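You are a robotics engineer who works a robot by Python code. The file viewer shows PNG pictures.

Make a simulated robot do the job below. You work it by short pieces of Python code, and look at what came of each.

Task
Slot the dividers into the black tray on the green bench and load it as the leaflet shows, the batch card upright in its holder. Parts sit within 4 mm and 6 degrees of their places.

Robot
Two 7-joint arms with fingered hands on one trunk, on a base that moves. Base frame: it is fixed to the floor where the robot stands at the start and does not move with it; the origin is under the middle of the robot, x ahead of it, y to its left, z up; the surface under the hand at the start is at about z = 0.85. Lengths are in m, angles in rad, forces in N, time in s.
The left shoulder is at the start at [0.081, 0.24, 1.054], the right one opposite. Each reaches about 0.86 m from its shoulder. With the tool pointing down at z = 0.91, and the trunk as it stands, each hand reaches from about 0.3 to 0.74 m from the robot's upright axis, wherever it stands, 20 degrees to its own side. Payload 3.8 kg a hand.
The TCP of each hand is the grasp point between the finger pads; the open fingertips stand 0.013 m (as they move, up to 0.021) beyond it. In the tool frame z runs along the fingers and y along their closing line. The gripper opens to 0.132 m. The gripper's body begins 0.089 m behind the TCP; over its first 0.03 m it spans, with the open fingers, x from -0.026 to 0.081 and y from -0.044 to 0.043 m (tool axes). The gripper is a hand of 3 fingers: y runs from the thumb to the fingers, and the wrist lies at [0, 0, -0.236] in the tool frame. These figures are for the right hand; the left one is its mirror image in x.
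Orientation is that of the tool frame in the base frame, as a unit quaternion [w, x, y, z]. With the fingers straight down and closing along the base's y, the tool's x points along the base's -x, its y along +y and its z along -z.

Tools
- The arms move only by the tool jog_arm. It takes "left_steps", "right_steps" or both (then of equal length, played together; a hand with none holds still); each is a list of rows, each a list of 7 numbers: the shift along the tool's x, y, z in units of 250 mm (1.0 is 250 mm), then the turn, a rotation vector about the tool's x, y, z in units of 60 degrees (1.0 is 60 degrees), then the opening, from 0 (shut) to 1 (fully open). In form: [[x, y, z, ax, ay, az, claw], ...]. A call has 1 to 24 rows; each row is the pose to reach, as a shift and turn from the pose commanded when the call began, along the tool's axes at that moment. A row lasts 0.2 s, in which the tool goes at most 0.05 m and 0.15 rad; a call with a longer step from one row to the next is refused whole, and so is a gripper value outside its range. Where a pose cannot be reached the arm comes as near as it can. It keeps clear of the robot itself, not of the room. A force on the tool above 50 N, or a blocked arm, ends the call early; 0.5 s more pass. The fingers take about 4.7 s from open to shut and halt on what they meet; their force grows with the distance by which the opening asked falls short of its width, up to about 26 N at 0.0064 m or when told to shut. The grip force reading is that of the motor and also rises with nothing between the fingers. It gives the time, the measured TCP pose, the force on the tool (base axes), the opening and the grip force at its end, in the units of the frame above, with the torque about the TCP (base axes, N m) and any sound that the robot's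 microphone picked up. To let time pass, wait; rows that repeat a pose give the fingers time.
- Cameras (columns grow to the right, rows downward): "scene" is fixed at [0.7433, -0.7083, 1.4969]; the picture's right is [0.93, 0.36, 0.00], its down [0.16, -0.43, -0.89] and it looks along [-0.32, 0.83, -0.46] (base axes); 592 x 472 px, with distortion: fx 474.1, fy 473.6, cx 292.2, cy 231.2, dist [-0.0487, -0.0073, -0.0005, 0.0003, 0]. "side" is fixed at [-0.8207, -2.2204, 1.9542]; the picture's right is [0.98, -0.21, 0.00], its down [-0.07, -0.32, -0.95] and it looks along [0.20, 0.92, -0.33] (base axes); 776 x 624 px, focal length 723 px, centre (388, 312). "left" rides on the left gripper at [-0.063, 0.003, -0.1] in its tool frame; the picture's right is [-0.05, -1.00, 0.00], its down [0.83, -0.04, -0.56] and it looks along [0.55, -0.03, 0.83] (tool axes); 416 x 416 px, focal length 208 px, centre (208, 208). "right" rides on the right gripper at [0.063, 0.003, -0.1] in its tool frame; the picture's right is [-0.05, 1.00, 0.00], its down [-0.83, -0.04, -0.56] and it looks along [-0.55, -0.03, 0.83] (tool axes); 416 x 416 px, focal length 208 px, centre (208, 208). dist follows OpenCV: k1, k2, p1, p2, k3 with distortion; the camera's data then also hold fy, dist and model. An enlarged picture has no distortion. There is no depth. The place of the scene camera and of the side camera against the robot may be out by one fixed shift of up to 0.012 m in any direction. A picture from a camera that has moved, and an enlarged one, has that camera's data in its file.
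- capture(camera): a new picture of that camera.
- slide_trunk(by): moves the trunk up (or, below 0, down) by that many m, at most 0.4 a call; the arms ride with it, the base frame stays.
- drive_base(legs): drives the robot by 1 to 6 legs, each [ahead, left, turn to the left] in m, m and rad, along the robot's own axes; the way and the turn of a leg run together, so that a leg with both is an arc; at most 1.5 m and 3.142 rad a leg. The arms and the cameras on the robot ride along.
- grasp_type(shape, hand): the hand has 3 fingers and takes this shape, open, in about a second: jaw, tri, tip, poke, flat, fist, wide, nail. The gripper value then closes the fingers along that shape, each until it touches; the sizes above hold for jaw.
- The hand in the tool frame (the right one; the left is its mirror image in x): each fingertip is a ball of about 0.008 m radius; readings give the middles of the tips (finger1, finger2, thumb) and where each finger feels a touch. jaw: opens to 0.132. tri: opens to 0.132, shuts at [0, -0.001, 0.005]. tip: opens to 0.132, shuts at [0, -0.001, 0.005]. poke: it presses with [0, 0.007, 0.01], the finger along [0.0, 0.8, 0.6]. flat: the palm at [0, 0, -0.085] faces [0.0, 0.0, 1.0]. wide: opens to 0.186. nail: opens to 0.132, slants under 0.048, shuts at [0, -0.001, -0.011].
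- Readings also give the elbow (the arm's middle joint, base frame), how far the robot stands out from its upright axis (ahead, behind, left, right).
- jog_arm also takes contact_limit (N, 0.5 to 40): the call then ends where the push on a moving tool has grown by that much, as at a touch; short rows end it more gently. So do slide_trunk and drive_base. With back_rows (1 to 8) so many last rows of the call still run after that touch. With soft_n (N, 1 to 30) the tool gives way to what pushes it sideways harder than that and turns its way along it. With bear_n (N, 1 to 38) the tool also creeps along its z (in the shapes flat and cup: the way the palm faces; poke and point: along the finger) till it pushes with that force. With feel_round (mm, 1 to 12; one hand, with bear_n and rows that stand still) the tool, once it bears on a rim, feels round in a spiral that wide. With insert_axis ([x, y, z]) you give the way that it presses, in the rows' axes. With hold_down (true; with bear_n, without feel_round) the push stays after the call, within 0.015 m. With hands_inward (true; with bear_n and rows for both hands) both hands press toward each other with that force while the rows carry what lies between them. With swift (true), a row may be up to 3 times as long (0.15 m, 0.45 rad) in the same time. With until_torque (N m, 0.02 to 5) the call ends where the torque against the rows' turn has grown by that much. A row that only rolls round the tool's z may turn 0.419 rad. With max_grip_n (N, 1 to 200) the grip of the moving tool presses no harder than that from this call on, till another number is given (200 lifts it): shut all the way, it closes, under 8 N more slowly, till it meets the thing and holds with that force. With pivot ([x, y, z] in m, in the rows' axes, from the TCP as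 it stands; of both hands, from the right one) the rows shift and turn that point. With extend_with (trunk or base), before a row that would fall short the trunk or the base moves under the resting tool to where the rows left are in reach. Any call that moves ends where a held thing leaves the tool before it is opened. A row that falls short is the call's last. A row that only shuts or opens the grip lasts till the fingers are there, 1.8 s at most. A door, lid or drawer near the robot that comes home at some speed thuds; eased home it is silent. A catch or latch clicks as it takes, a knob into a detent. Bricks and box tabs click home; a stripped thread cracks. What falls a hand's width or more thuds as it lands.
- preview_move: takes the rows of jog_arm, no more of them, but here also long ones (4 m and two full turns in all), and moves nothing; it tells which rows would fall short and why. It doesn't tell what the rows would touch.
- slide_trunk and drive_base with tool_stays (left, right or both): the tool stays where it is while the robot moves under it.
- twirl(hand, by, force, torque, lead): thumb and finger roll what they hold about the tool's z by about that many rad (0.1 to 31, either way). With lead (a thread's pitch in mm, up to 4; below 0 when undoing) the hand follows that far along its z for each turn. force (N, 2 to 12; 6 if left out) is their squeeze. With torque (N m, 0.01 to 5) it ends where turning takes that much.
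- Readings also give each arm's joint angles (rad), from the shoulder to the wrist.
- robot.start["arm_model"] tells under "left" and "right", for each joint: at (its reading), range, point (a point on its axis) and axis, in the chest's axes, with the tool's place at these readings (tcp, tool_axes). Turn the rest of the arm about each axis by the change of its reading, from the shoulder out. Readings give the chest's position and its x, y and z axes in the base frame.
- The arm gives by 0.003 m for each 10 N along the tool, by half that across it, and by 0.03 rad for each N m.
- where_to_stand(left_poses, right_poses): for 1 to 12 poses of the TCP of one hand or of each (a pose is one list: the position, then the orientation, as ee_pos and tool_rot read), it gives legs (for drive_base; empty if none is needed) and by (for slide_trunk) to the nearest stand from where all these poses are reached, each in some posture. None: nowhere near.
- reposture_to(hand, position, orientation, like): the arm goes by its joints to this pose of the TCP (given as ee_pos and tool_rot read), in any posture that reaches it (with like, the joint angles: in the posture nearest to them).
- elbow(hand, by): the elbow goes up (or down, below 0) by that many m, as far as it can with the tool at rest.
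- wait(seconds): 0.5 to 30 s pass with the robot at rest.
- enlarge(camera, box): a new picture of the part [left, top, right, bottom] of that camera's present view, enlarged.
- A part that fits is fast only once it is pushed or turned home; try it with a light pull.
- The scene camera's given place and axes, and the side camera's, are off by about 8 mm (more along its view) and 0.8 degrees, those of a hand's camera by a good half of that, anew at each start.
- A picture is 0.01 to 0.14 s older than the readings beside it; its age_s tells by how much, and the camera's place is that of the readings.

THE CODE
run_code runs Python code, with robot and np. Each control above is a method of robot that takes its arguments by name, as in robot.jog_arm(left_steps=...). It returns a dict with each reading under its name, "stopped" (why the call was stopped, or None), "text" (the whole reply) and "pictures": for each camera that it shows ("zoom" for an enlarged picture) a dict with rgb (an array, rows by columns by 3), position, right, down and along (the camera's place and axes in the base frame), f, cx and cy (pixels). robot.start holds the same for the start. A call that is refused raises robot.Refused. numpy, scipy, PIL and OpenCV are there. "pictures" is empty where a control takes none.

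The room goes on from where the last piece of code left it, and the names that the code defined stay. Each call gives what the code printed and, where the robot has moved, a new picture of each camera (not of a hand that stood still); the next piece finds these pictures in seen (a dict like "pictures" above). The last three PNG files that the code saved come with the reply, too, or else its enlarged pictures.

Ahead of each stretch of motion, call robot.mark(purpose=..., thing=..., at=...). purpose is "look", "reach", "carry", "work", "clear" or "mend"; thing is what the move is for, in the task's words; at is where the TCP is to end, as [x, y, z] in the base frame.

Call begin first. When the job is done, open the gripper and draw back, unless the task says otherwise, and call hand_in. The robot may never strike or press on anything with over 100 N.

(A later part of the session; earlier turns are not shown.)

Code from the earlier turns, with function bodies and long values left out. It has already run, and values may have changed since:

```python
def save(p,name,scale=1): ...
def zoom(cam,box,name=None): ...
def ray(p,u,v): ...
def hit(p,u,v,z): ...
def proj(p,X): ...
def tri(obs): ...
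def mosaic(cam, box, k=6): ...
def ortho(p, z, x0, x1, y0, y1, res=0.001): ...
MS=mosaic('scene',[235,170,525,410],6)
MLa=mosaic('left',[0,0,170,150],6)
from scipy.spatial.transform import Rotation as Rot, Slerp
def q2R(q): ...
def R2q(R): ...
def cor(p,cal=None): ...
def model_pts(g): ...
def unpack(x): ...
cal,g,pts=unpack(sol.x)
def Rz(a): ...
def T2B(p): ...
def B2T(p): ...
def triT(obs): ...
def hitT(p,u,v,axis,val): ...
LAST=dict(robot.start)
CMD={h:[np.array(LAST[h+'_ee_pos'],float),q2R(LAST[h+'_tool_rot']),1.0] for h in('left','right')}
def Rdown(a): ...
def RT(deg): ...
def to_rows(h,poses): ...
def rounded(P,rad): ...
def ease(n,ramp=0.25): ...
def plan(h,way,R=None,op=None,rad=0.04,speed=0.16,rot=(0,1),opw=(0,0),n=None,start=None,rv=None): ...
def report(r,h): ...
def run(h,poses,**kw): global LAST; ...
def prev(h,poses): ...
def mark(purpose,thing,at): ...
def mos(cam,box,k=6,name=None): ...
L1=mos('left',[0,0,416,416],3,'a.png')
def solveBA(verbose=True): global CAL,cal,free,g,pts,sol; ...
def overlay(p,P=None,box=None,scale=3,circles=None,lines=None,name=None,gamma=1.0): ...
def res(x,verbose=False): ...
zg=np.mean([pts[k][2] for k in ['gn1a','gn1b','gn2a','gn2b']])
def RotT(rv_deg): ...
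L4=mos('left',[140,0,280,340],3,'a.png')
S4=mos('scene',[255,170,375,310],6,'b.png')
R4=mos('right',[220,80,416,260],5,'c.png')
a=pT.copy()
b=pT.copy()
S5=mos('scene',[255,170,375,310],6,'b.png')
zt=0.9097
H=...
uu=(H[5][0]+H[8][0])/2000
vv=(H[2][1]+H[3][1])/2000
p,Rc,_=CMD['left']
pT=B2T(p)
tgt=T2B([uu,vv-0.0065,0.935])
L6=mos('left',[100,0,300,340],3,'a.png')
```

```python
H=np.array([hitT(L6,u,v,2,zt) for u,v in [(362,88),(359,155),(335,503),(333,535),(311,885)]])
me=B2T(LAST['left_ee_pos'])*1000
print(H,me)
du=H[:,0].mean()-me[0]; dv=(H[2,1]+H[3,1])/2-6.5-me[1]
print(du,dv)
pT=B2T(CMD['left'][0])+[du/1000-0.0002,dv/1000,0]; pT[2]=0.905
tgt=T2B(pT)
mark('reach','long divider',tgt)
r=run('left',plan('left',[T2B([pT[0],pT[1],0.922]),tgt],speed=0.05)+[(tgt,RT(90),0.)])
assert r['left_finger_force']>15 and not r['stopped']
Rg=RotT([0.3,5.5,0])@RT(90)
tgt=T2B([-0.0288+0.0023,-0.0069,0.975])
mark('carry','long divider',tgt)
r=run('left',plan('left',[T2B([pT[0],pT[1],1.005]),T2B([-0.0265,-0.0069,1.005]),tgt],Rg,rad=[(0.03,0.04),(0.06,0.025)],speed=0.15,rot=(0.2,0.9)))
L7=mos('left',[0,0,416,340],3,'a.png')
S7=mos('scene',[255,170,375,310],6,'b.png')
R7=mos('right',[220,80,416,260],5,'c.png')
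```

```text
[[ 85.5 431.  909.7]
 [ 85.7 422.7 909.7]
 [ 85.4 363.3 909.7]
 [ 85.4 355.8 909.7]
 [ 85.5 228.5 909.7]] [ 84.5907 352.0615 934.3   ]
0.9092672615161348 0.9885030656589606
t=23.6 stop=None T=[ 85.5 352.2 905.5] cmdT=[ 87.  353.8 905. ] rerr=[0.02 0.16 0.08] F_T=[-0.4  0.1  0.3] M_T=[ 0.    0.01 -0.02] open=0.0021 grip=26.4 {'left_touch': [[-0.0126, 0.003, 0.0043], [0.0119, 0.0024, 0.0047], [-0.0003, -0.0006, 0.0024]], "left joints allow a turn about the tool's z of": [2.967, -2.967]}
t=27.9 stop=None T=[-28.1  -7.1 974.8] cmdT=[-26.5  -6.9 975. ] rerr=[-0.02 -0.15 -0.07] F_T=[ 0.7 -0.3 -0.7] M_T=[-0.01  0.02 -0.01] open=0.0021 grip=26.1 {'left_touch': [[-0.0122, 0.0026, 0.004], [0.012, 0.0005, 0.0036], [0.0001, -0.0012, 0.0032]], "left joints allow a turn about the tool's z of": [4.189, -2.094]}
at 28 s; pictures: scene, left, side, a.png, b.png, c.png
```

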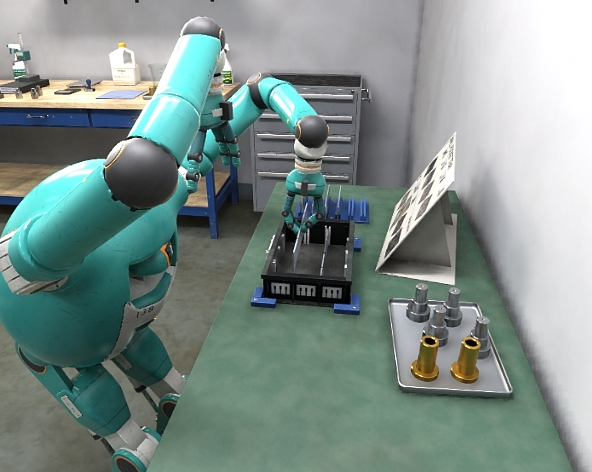

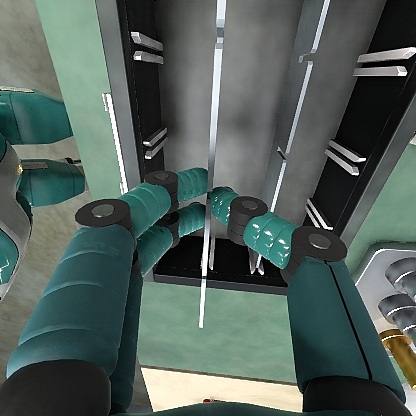

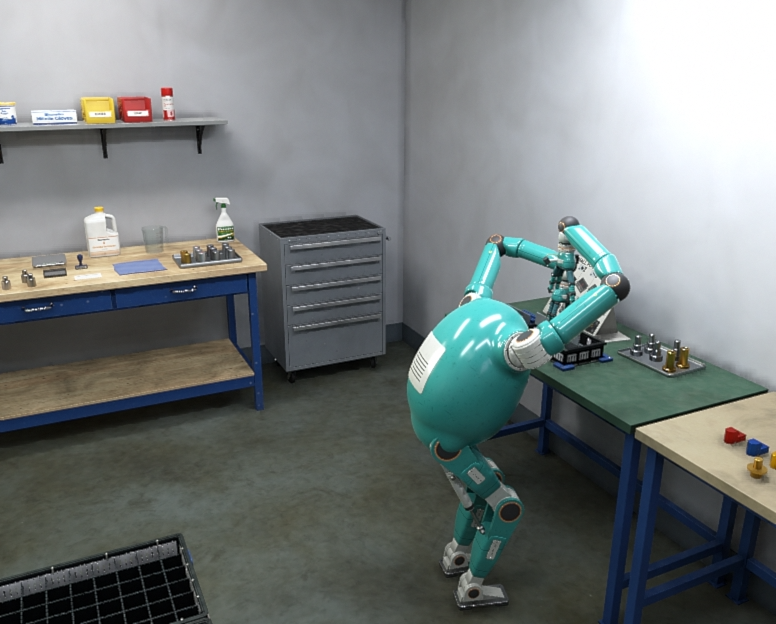

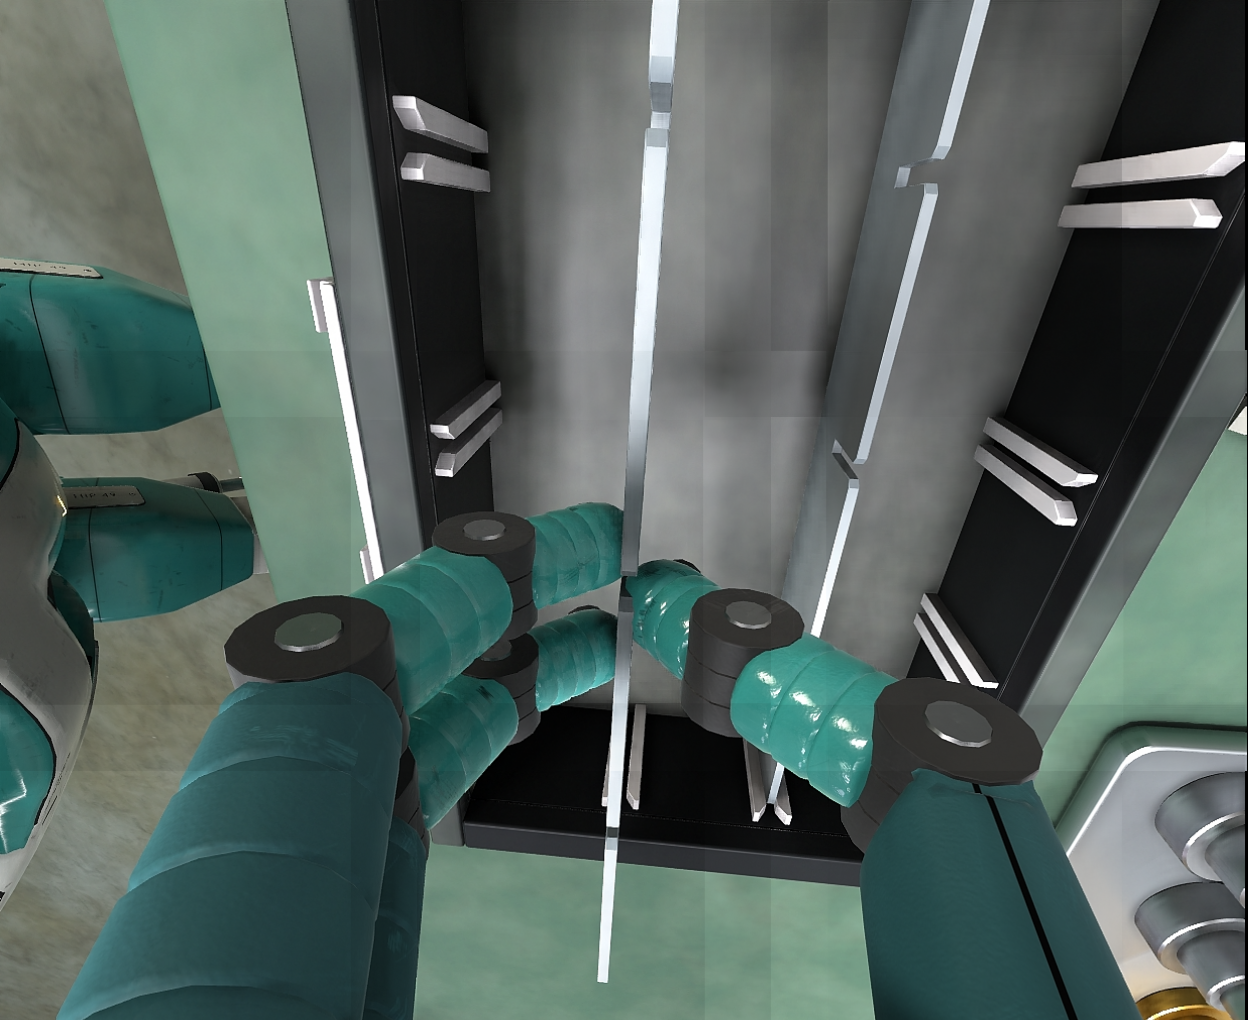

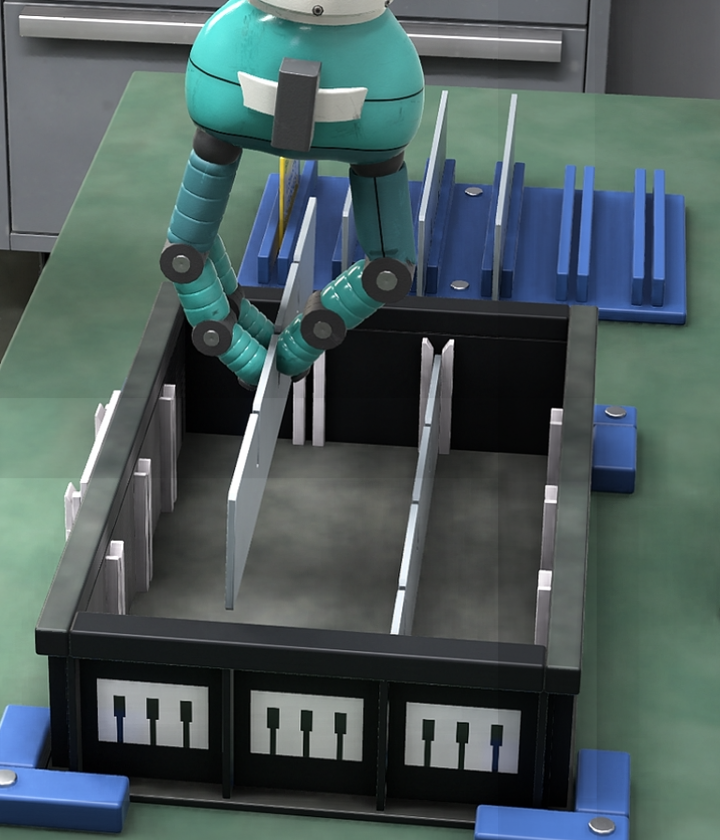

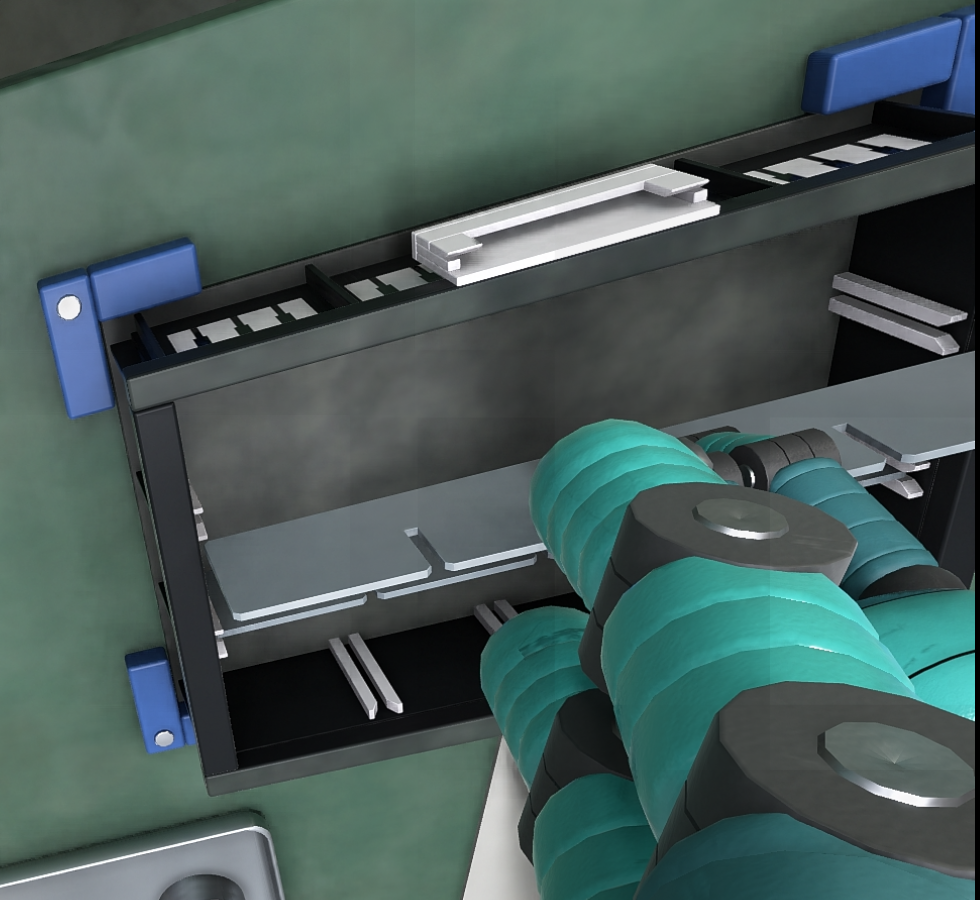

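```python
print('right top',hitT(S7,232,501,1,-0.134),'right bottom',hitT(S7,229,608,1,-0.134),'left top',hitT(S7,313,198,1,0.132))
print('R cam ends',hitT(R7,204,547,0,-0.0305),hitT(R7,208,541,0,-0.0305),hitT(R7,410,529,0,-0.0305),hitT(R7,840,425,0,-0.0305))
print('L7 guides',hitT(L7,633,806,2,zg),hitT(L7,604,803,2,zg))
```

```text
right top [ -28.7 -134.   976.5] right bottom [ -29.8 -134.   931.1] left top [-28.4 132.  979.5]
R cam ends [ -30.5 -134.8  932.4] [ -30.5 -132.5  928.8] [-30.5 -68.4 953.9] [-30.5  67.  954.1]
L7 guides [ -23.9 -136.4  911.6] [ -35.2 -136.3  911.6]
at 28 s; pictures: none, as the robot has not moved
```

```python
pT=B2T(CMD['left'][0])+[-0.0001,0.0006,0]
a=pT.copy();a[2]=0.971; b=pT.copy(); b[2]=0.8975
Rg=RotT([0,-1.3,0])@CMD['left'][1]
mark('carry','long divider',T2B(b))
r=run('left',plan('left',[T2B(a),T2B(b)],Rg,n=16,rot=(0,0.15),rad=0.002),contact_limit=6)
S8=mos('scene',[255,170,375,310],6,'b.png')
R8=mos('right',[220,80,416,260],5,'c.png')
```

```text
t=31.7 stop=None T=[-27.5  -6.9 899.6] cmdT=[-26.6  -6.3 897.5] rerr=[ 0.32 -0.19 -0.1 ] F_T=[-0.6  0.5  6.1] M_T=[ 0.01 -0.    0.  ] open=0.0021 grip=25.6 {'left_touch': [[-0.0117, 0.0022, 0.0041], [0.0109, 0.0021, 0.0046], [0.0001, -0.0005, 0.0036]], "left joints allow a turn about the tool's z of": [4.189, -1.92]}
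at 32 s; pictures: scene, left, side, b.png, c.png
```

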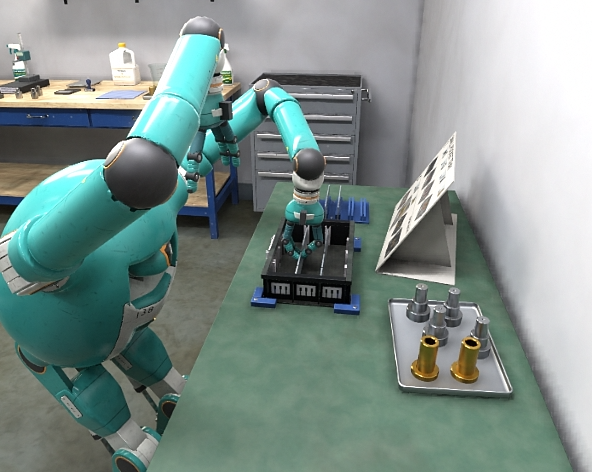

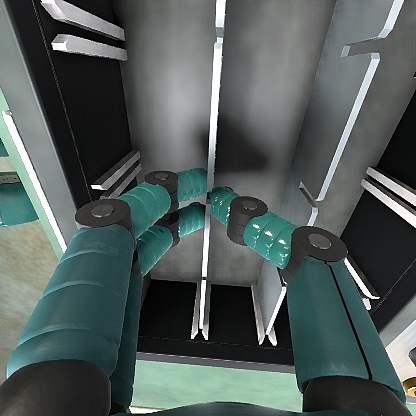

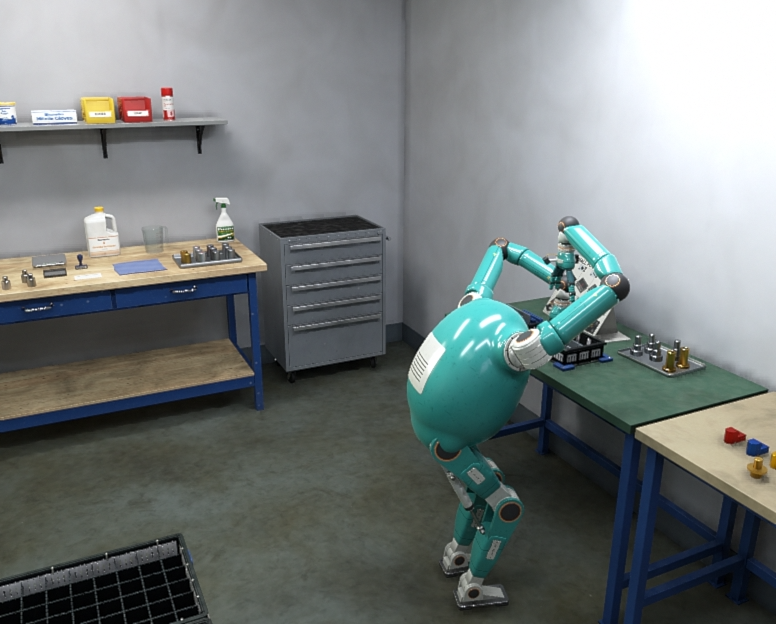

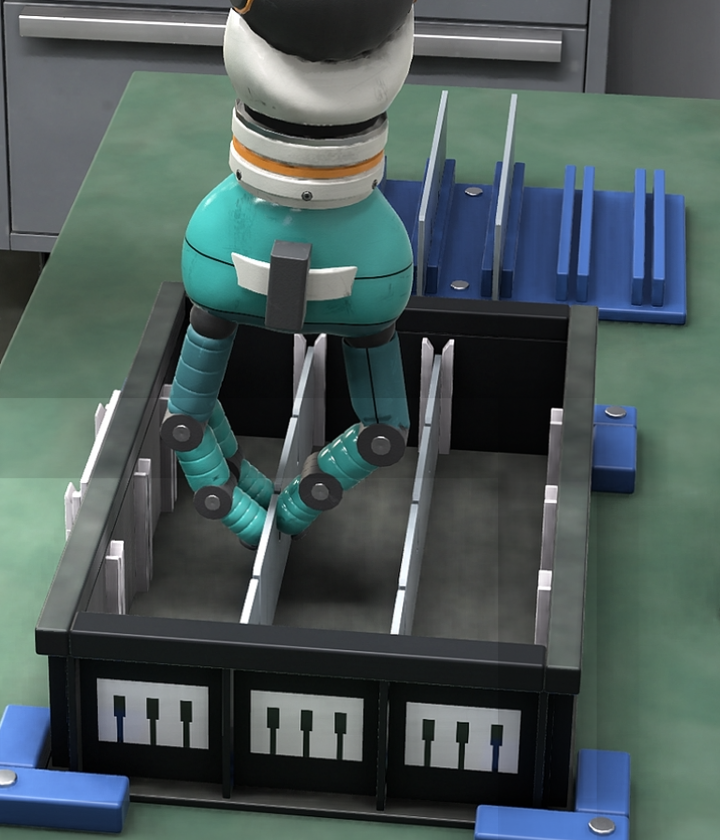

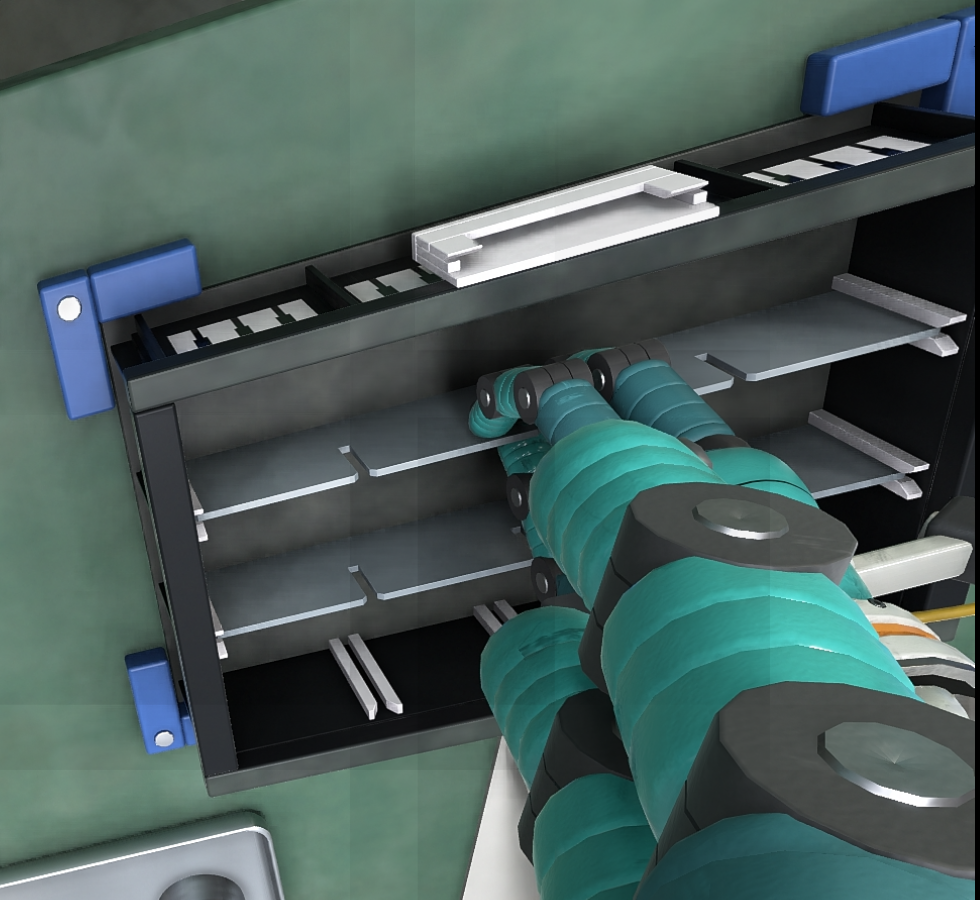

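```python
CMD['left'][0]=T2B(B2T(CMD['left'][0])+[-0.0014,-0.0009,0])
Rtilt=RT(90).T@RotT([0.3,4.5,0])@RT(90)
def release_and_go(thing,nextthing,uv,z=0.935,op=0.011):
    p,Rc,_=CMD['left']; pT=B2T(p)
    mark('clear',thing,T2B([pT[0],pT[1],0.96]))
    run('left',[(p,Rc,op/0.132)])
    tgt=T2B([uv[0],uv[1],z])
    mark('reach',nextthing,tgt)
    return run('left',plan('left',[T2B([pT[0],pT[1],0.968]),T2B([uv[0],uv[1],0.968]),tgt],RT(90),rad=[(0.035,0.05),(0.07,0.028)],speed=0.18,rot=(0.14,0.9)))
r=release_and_go('long divider','short divider',(0.048,0.3593))
L9=mos('left',[0,0,416,340],3,'a.png')
S9=mos('scene',[255,150,375,310],6,'b.png')
```

```text
t=33.5 stop=None T=[-27.4  -6.9 899.5] cmdT=[-28.   -7.2 897.5] rerr=[ 0.18 -0.01 -0.  ] F_T=[-0.1 -0.7  0.7] M_T=[ 0.01  0.02 -0.01] open=0.0115 grip=0.0 {'left_mean force': [-0.27, -0.06, 0.48], 'right_mean force': [-0.22, 0.01, -0.12], "left joints allow a turn about the tool's z of": [4.189, -1.92]}
t=37.1 stop=None T=[ 49.7 360.9 935.1] cmdT=[ 48.  359.3 935. ] rerr=[-0.07  0.09 -0.08] F_T=[ 0.5  0.2 -0.3] M_T=[ 0.01 -0.01  0.01] open=0.0091 grip=0.0 {"left joints allow a turn about the tool's z of": [2.967, -2.793]}
at 37 s; pictures: scene, left, side, a.png, b.png
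```

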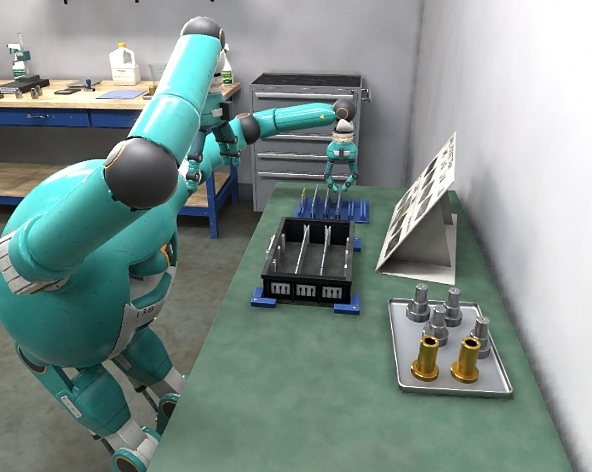

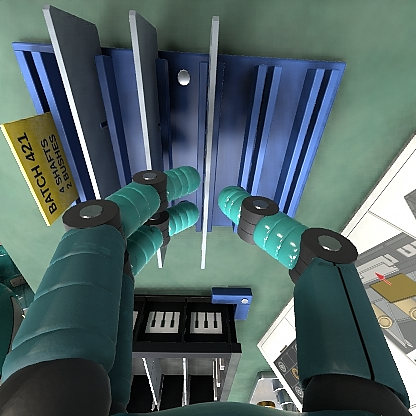

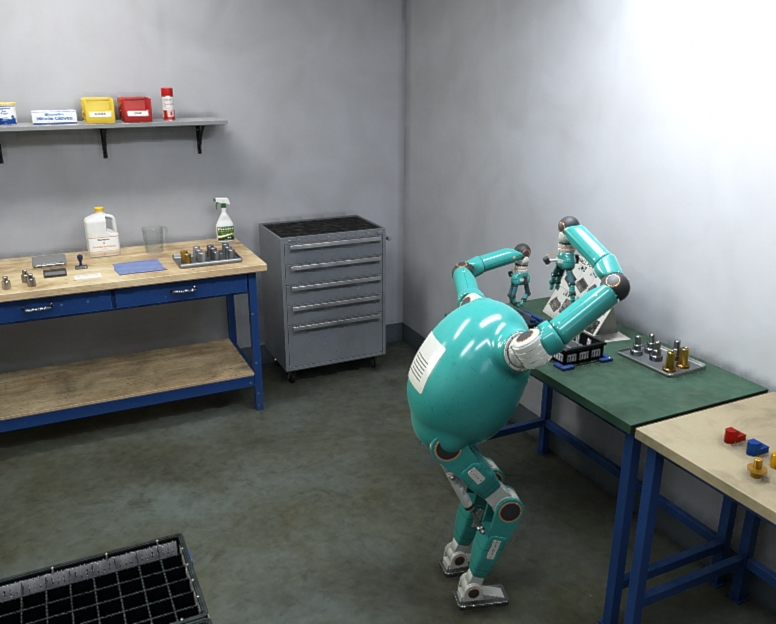

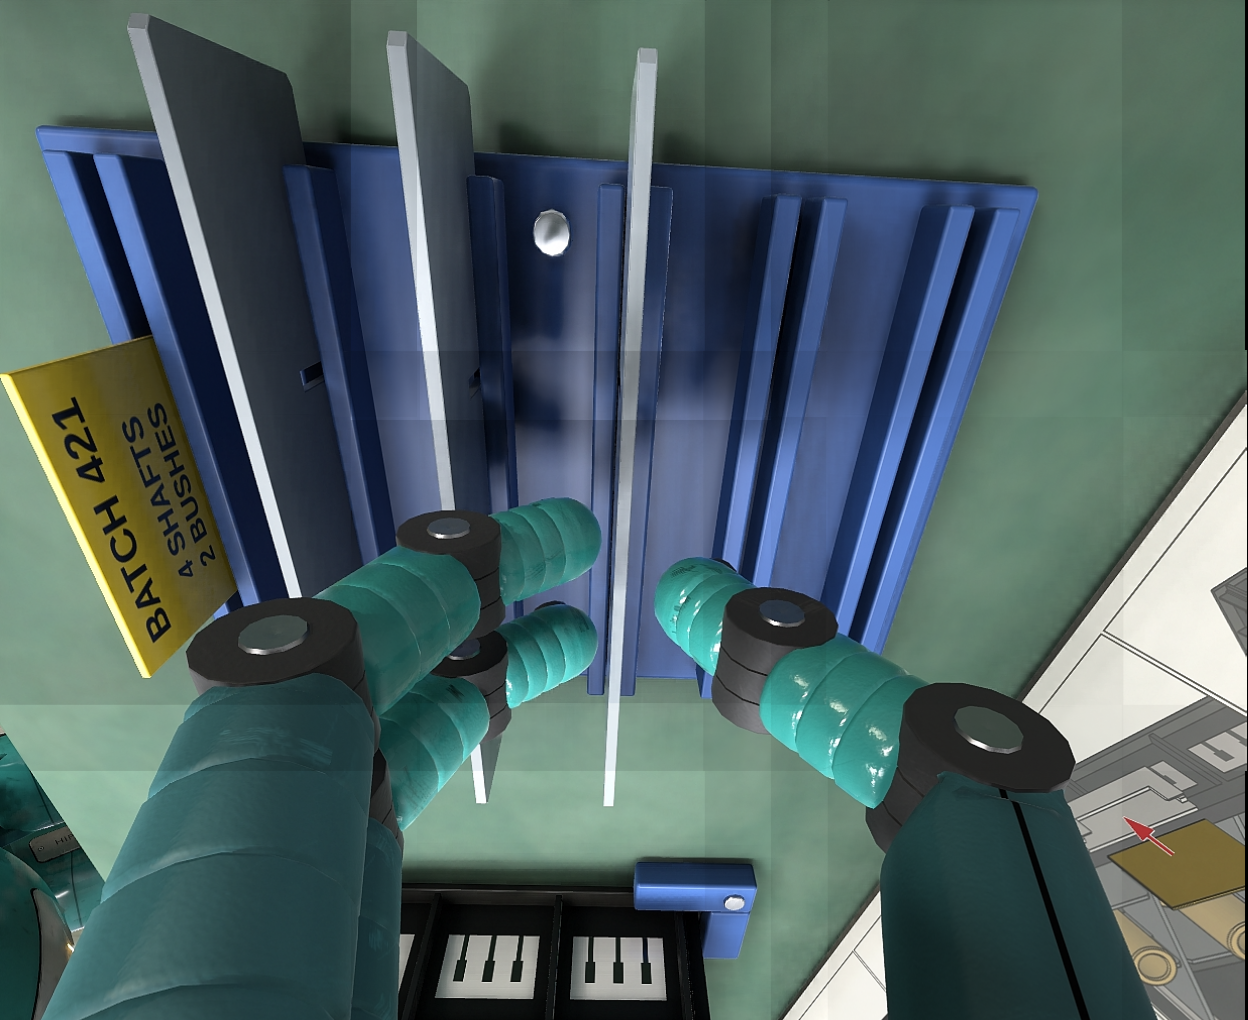

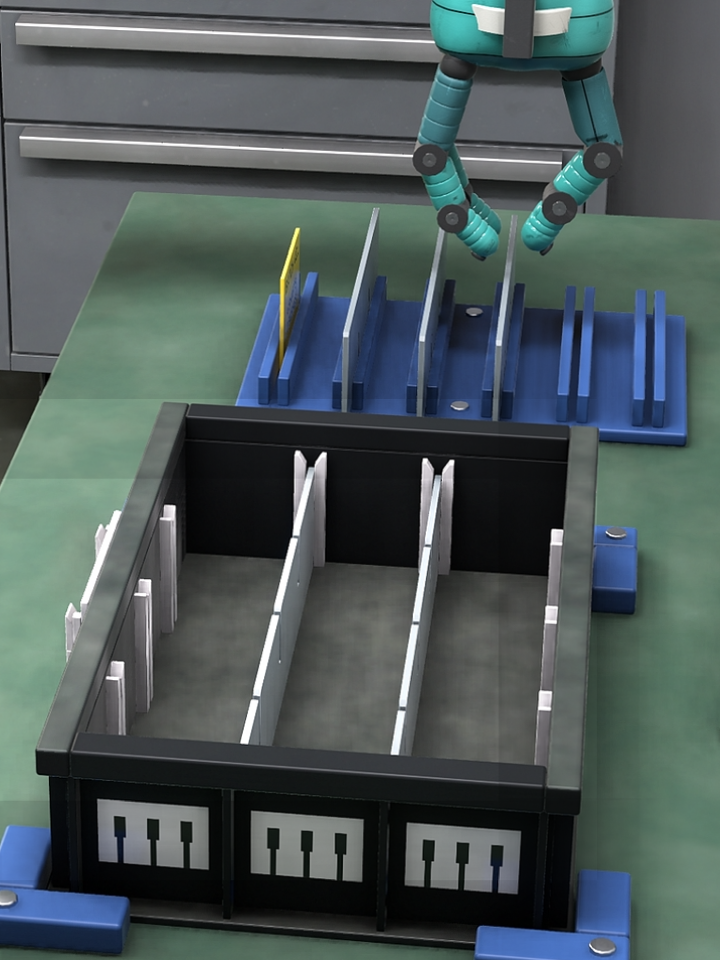

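```python
def sync(h): CMD[h][0]=np.array(LAST[h+'_ee_pos'],float)
sync('left')
H=np.array([hitT(L9,u,v,2,zt) for u,v in [(647,63),(608.5,805),(396,45),(481,802),(137,28)]]);print(H)
print('card',triT([(L9,5,376),(MS,417.5,108),(MLa,467,767)]),triT([(L9,146,677),(MS,402.5,155),(MLa,693,723)]))
def grab(u,v,z,thing):
    tgt=T2B([u,v,z]); mark('reach',thing,tgt)
    r=run('left',plan('left',[T2B([u,v,z+0.017]),tgt],speed=0.05)+[(tgt,CMD['left'][1],0.)])
    assert r['left_finger_force']>10 and not r['stopped']
    return r
c=H[:2].mean(0)/1000
r=grab(c[0]-0.0002,c[1],0.905,'short divider')
def carry_short(v,z=0.975,u=0.):
    pT=B2T(CMD['left'][0])
    tgt=T2B([u,v,z])
    ps=plan('left',[T2B([pT[0],pT[1],1.005]),T2B([u,v,1.005]),tgt],RT(0)@Rtilt,rad=[(0.03,0.04),(0.06,0.025)],speed=0.16,rot=(0.17,0.92))
    r=prev('left',ps); assert 'every row' in r['text']
    mark('carry','short divider',tgt)
    return run('left',ps)
r=carry_short(-0.0678-0.001)
L10=mos('left',[0,0,416,340],3,'a.png')
S10=mos('scene',[255,170,375,310],6,'b.png')
R10=mos('right',[220,80,416,290],5,'c.png')
```

```text
[[ 48.  443.4 909.7]
 [ 48.  276.1 909.7]
 [ 10.5 443.5 909.7]
 [ 10.1 276.2 909.7]
 [-27.2 443.4 909.7]]
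card (array([-64.6, 394.2, 915.5]), array([0.3, 0.1, 0.3])) (array([-64.7, 325.2, 916.4]), array([0.6, 0.7, 0.8]))
t=39.2 stop=None T=[ 47.8 359.4 905.8] cmdT=[ 47.8 359.7 905. ] rerr=[-0.07  0.09 -0.08] F_T=[0.  0.  0.1] M_T=[ 0.01 -0.01 -0.05] open=0.0005 grip=26.4 {'left_touch': [[-0.0124, 0.0008, 0.0042], [0.0112, 0.0011, 0.0036], [0.0002, -0.0017, 0.0029]], "left joints allow a turn about the tool's z of": [3.142, -2.793]}
21 every row is in reach
left fingertips at the last pose, as now bent (base frame): [[0.452, 0.197, 0.97], [0.429, 0.192, 0.971], [0.444, 0.181, 0.971]]
t=43.8 stop=None T=[ -1.6 -69.  974.4] cmdT=[ -0.  -68.8 975. ] rerr=[-0.23  0.28 -0.  ] F_T=[-0.7 -0.9 -0.2] M_T=[0.01 0.03 0.  ] open=0.0006 grip=25.9 {'left_touch': [[-0.0118, 0.0004, 0.0045], [0.0114, 0.0013, 0.0039], [-0.0002, -0.0022, 0.0035]], "left joints allow a turn about the tool's z of": [2.793, -3.316]}
at 44 s; pictures: scene, left, side, a.png, b.png, c.png
```

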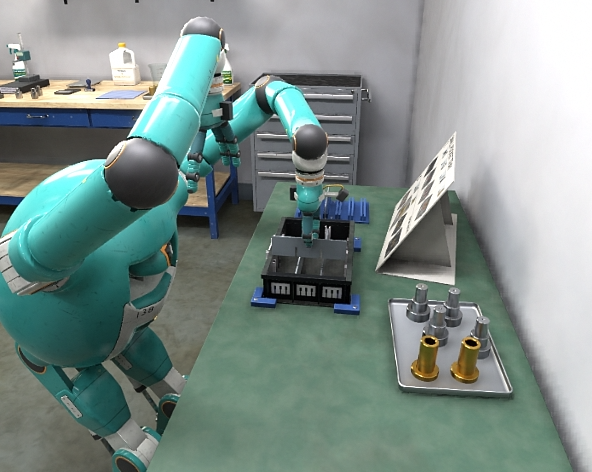

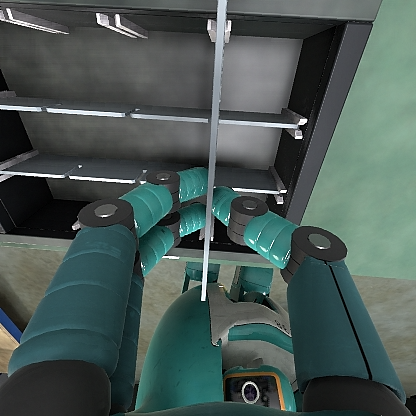

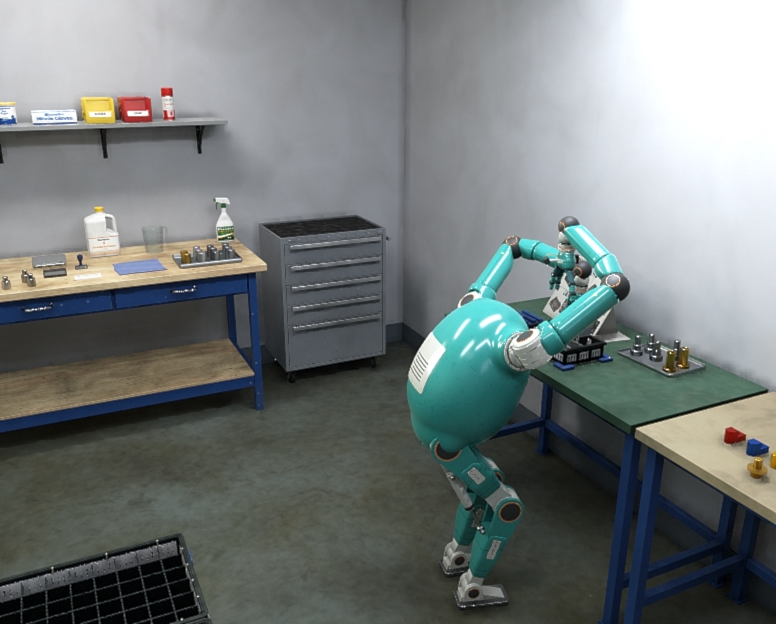

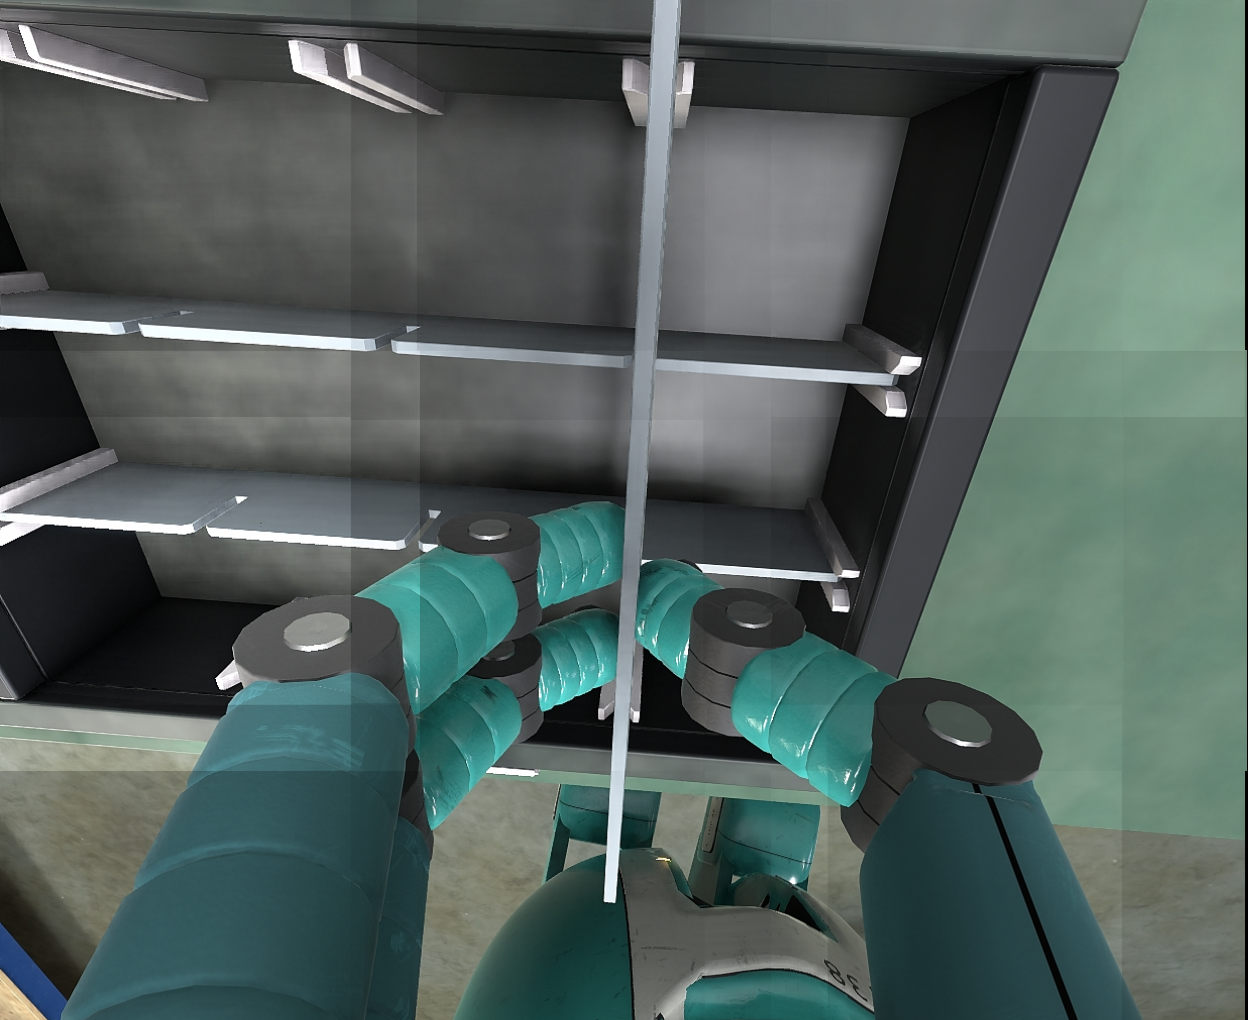

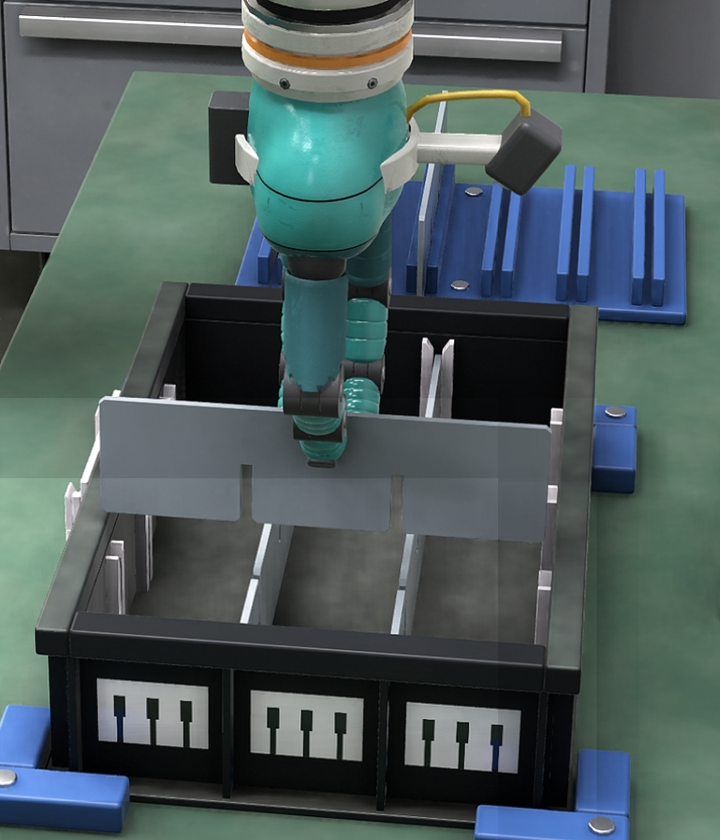

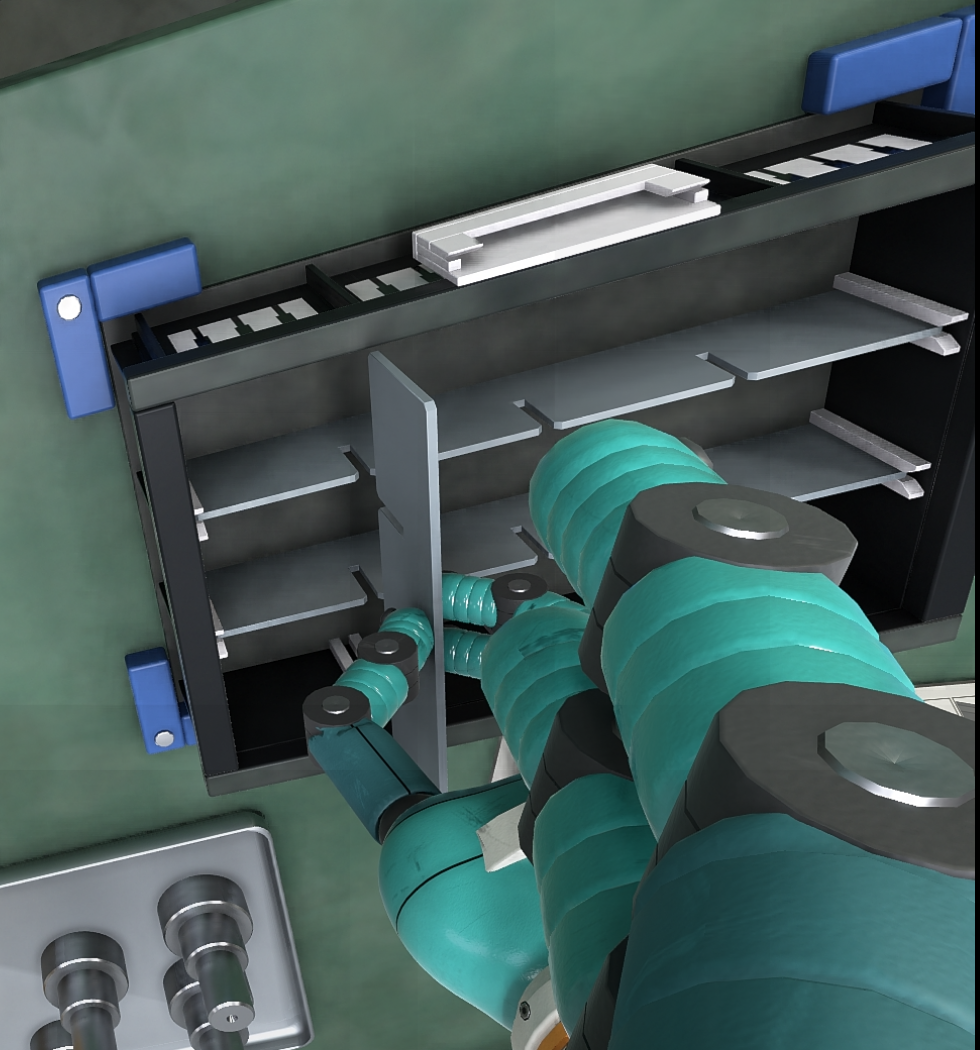

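```python
print('near top',triT([(S10,105,399),(R10,432,413),(L10,610,901)]))
print('near bottom (face)',triT([(S10,103,508),(R10,369,354)]))
print('scene',[hitT(S10,u,v,1,-0.069) for u,v in [(100,406),(103,508),(246,464),(397,475),(551,433),(544,537)]])
print('R',hitT(R10,374,353,0,-0.086),hitT(R10,430,402,0,-0.086),hitT(R10,443,780,2,0.978))
print('L guides',[hitT(L10,u,v,2,zg) for u,v in [(625,72),(691,77),(601,713),(637,716)]])
print('L top',[hitT(L10,u,v,2,0.978) for u,v in [(667.5,2),(610,901)]])
print('L long slots',[hitT(L10,u,v,2,0.904) for u,v in [(366,345),(402,347),(108,329),(147,331),(398,544),(183,528),(214,532)]])
print('L rim',[hitT(L10,u,v,2,g[6]) for u,v in [(1040,62),(20,699)]])
def div_lines(c,tilt=0,yaw=0,L=0.171,side=-1):
    h=L/2;ch=0.002;w=0.0022;s=0.0288
    P=[(-h+ch,0),(h-ch,0),(h,-ch),(h,-0.05+ch),(h-ch,-0.05),(s+w+ch,-0.05),(s+w,-0.05+ch),(s+w,-0.024),(s-w,-0.024),(s-w,-0.05+ch),(s-w-ch,-0.05),(-s+w+ch,-0.05),(-s+w,-0.05+ch),(-s+w,-0.024),(-s-w,-0.024),(-s-w,-0.05+ch),(-s-w-ch,-0.05),(-h+ch,-0.05),(-h,-0.05+ch),(-h,-ch),(-h+ch,0)]
    P=np.array([[a,side*0.0015,b] for a,b in P])@Rot.from_rotvec(np.radians([tilt,0,yaw])).as_matrix().T+c
    return T2B(P)
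Ld=div_lines([-0.001,-0.0678,0.978])
overlay(S10,box=[80,370,580,570],scale=2.5,lines=[Ld],name='a.png')
overlay(R10,box=[320,330,500,800],scale=2,lines=[Ld],name='b.png');
```

```text
near top (array([-85.6, -70.6, 980.7]), array([0.6, 1.1, 1. ]))
near bottom (face) (array([-87.9, -73.6, 934.1]), array([0.6, 0.6]))
scene [array([-88.5, -69. , 976.8]), array([-88.2, -69. , 931.8]), array([-32. , -69. , 955.7]), array([ 26. , -69. , 955.2]), array([ 83.4, -69. , 977.6]), array([ 83. , -69. , 932.3])]
R [-86.  -70.6 928.7] [-86.  -70.  975.1] [ 65.3 -71.  978. ]
L guides [array([ 86. , -60.7, 911.6]), array([ 85.8, -73.9, 911.6]), array([-83. , -61. , 911.6]), array([-83.1, -73.5, 911.6])]
L top [array([ 82.5, -69.5, 978. ]), array([-89.6, -69.6, 978. ])]
L long slots [array([ 30.4,   4.7, 904. ]), array([ 30.5,  -4.8, 904. ]), array([ 30.2,  73.6, 904. ]), array([ 30.3,  63.1, 904. ]), array([-27. ,   4.9, 904. ]), array([-26.8,  73.1, 904. ]), array([-27.4,  63.4, 904. ])]
L rim [array([  88.2, -134.5,  926. ]), array([-84.3, 134.2, 926. ])]
at 44 s; pictures: a.png, b.png
```

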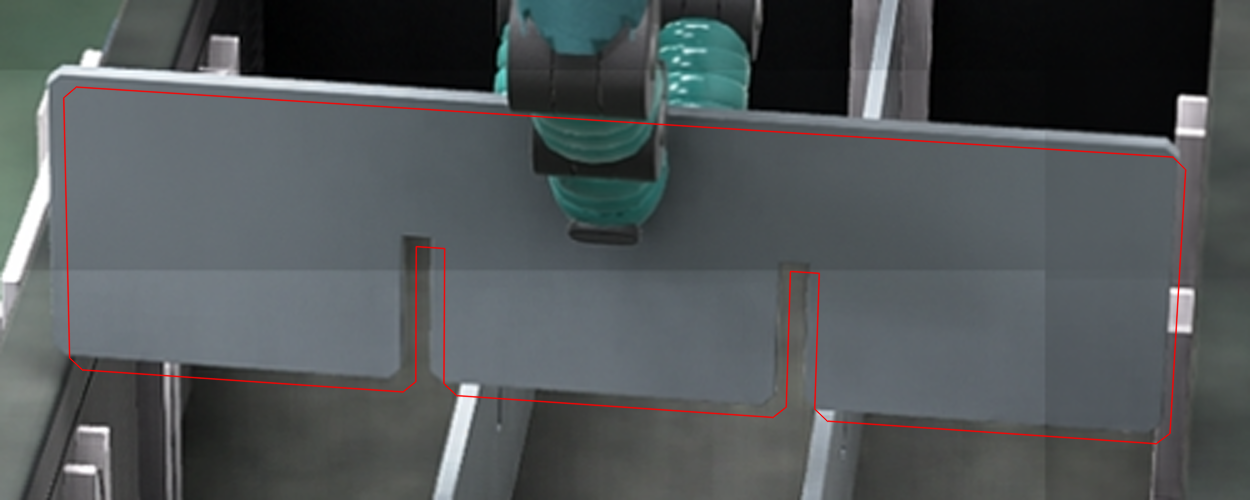

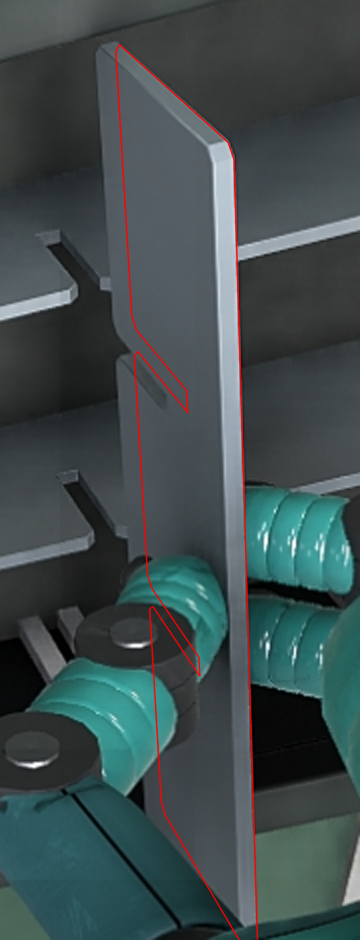

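```python
pT=B2T(CMD['left'][0])+[0.0033,0.0026,0]; pT[2]=0.9715
Rg=RotT([1.3,0,0])@CMD['left'][1]
mark('carry','short divider',T2B([pT[0],pT[1],0.899]))
r=run('left',plan('left',[T2B(pT)],Rg,n=2))
L11=mos('left',[150,0,290,340],3,'a.png')
S11=mos('scene',[255,170,375,310],6)
R11=mos('right',[220,80,416,290],5)
Ld=div_lines([0.0005,-0.0678,0.977])
overlay(S11,box=[80,370,580,640],scale=2.5,lines=[Ld],name='b.png')
overlay(R11,box=[320,330,500,800],scale=2,lines=[Ld],name='c.png');
```

```text
t=44.6 stop=None T=[  2.6 -67.9 970.9] cmdT=[  3.3 -66.2 971.5] rerr=[-0.18 -0.    0.12] F_T=[-0.7  0.4 -0.3] M_T=[-0.01  0.02  0.  ] open=0.0006 grip=25.9 {'left_touch': [[-0.0119, 0.0015, 0.0043], [0.0117, 0.0008, 0.0037], [0.0001, -0.002, 0.0029]], "left joints allow a turn about the tool's z of": [2.793, -3.316]}
at 45 s; pictures: scene, left, side, a.png, b.png, c.png
```

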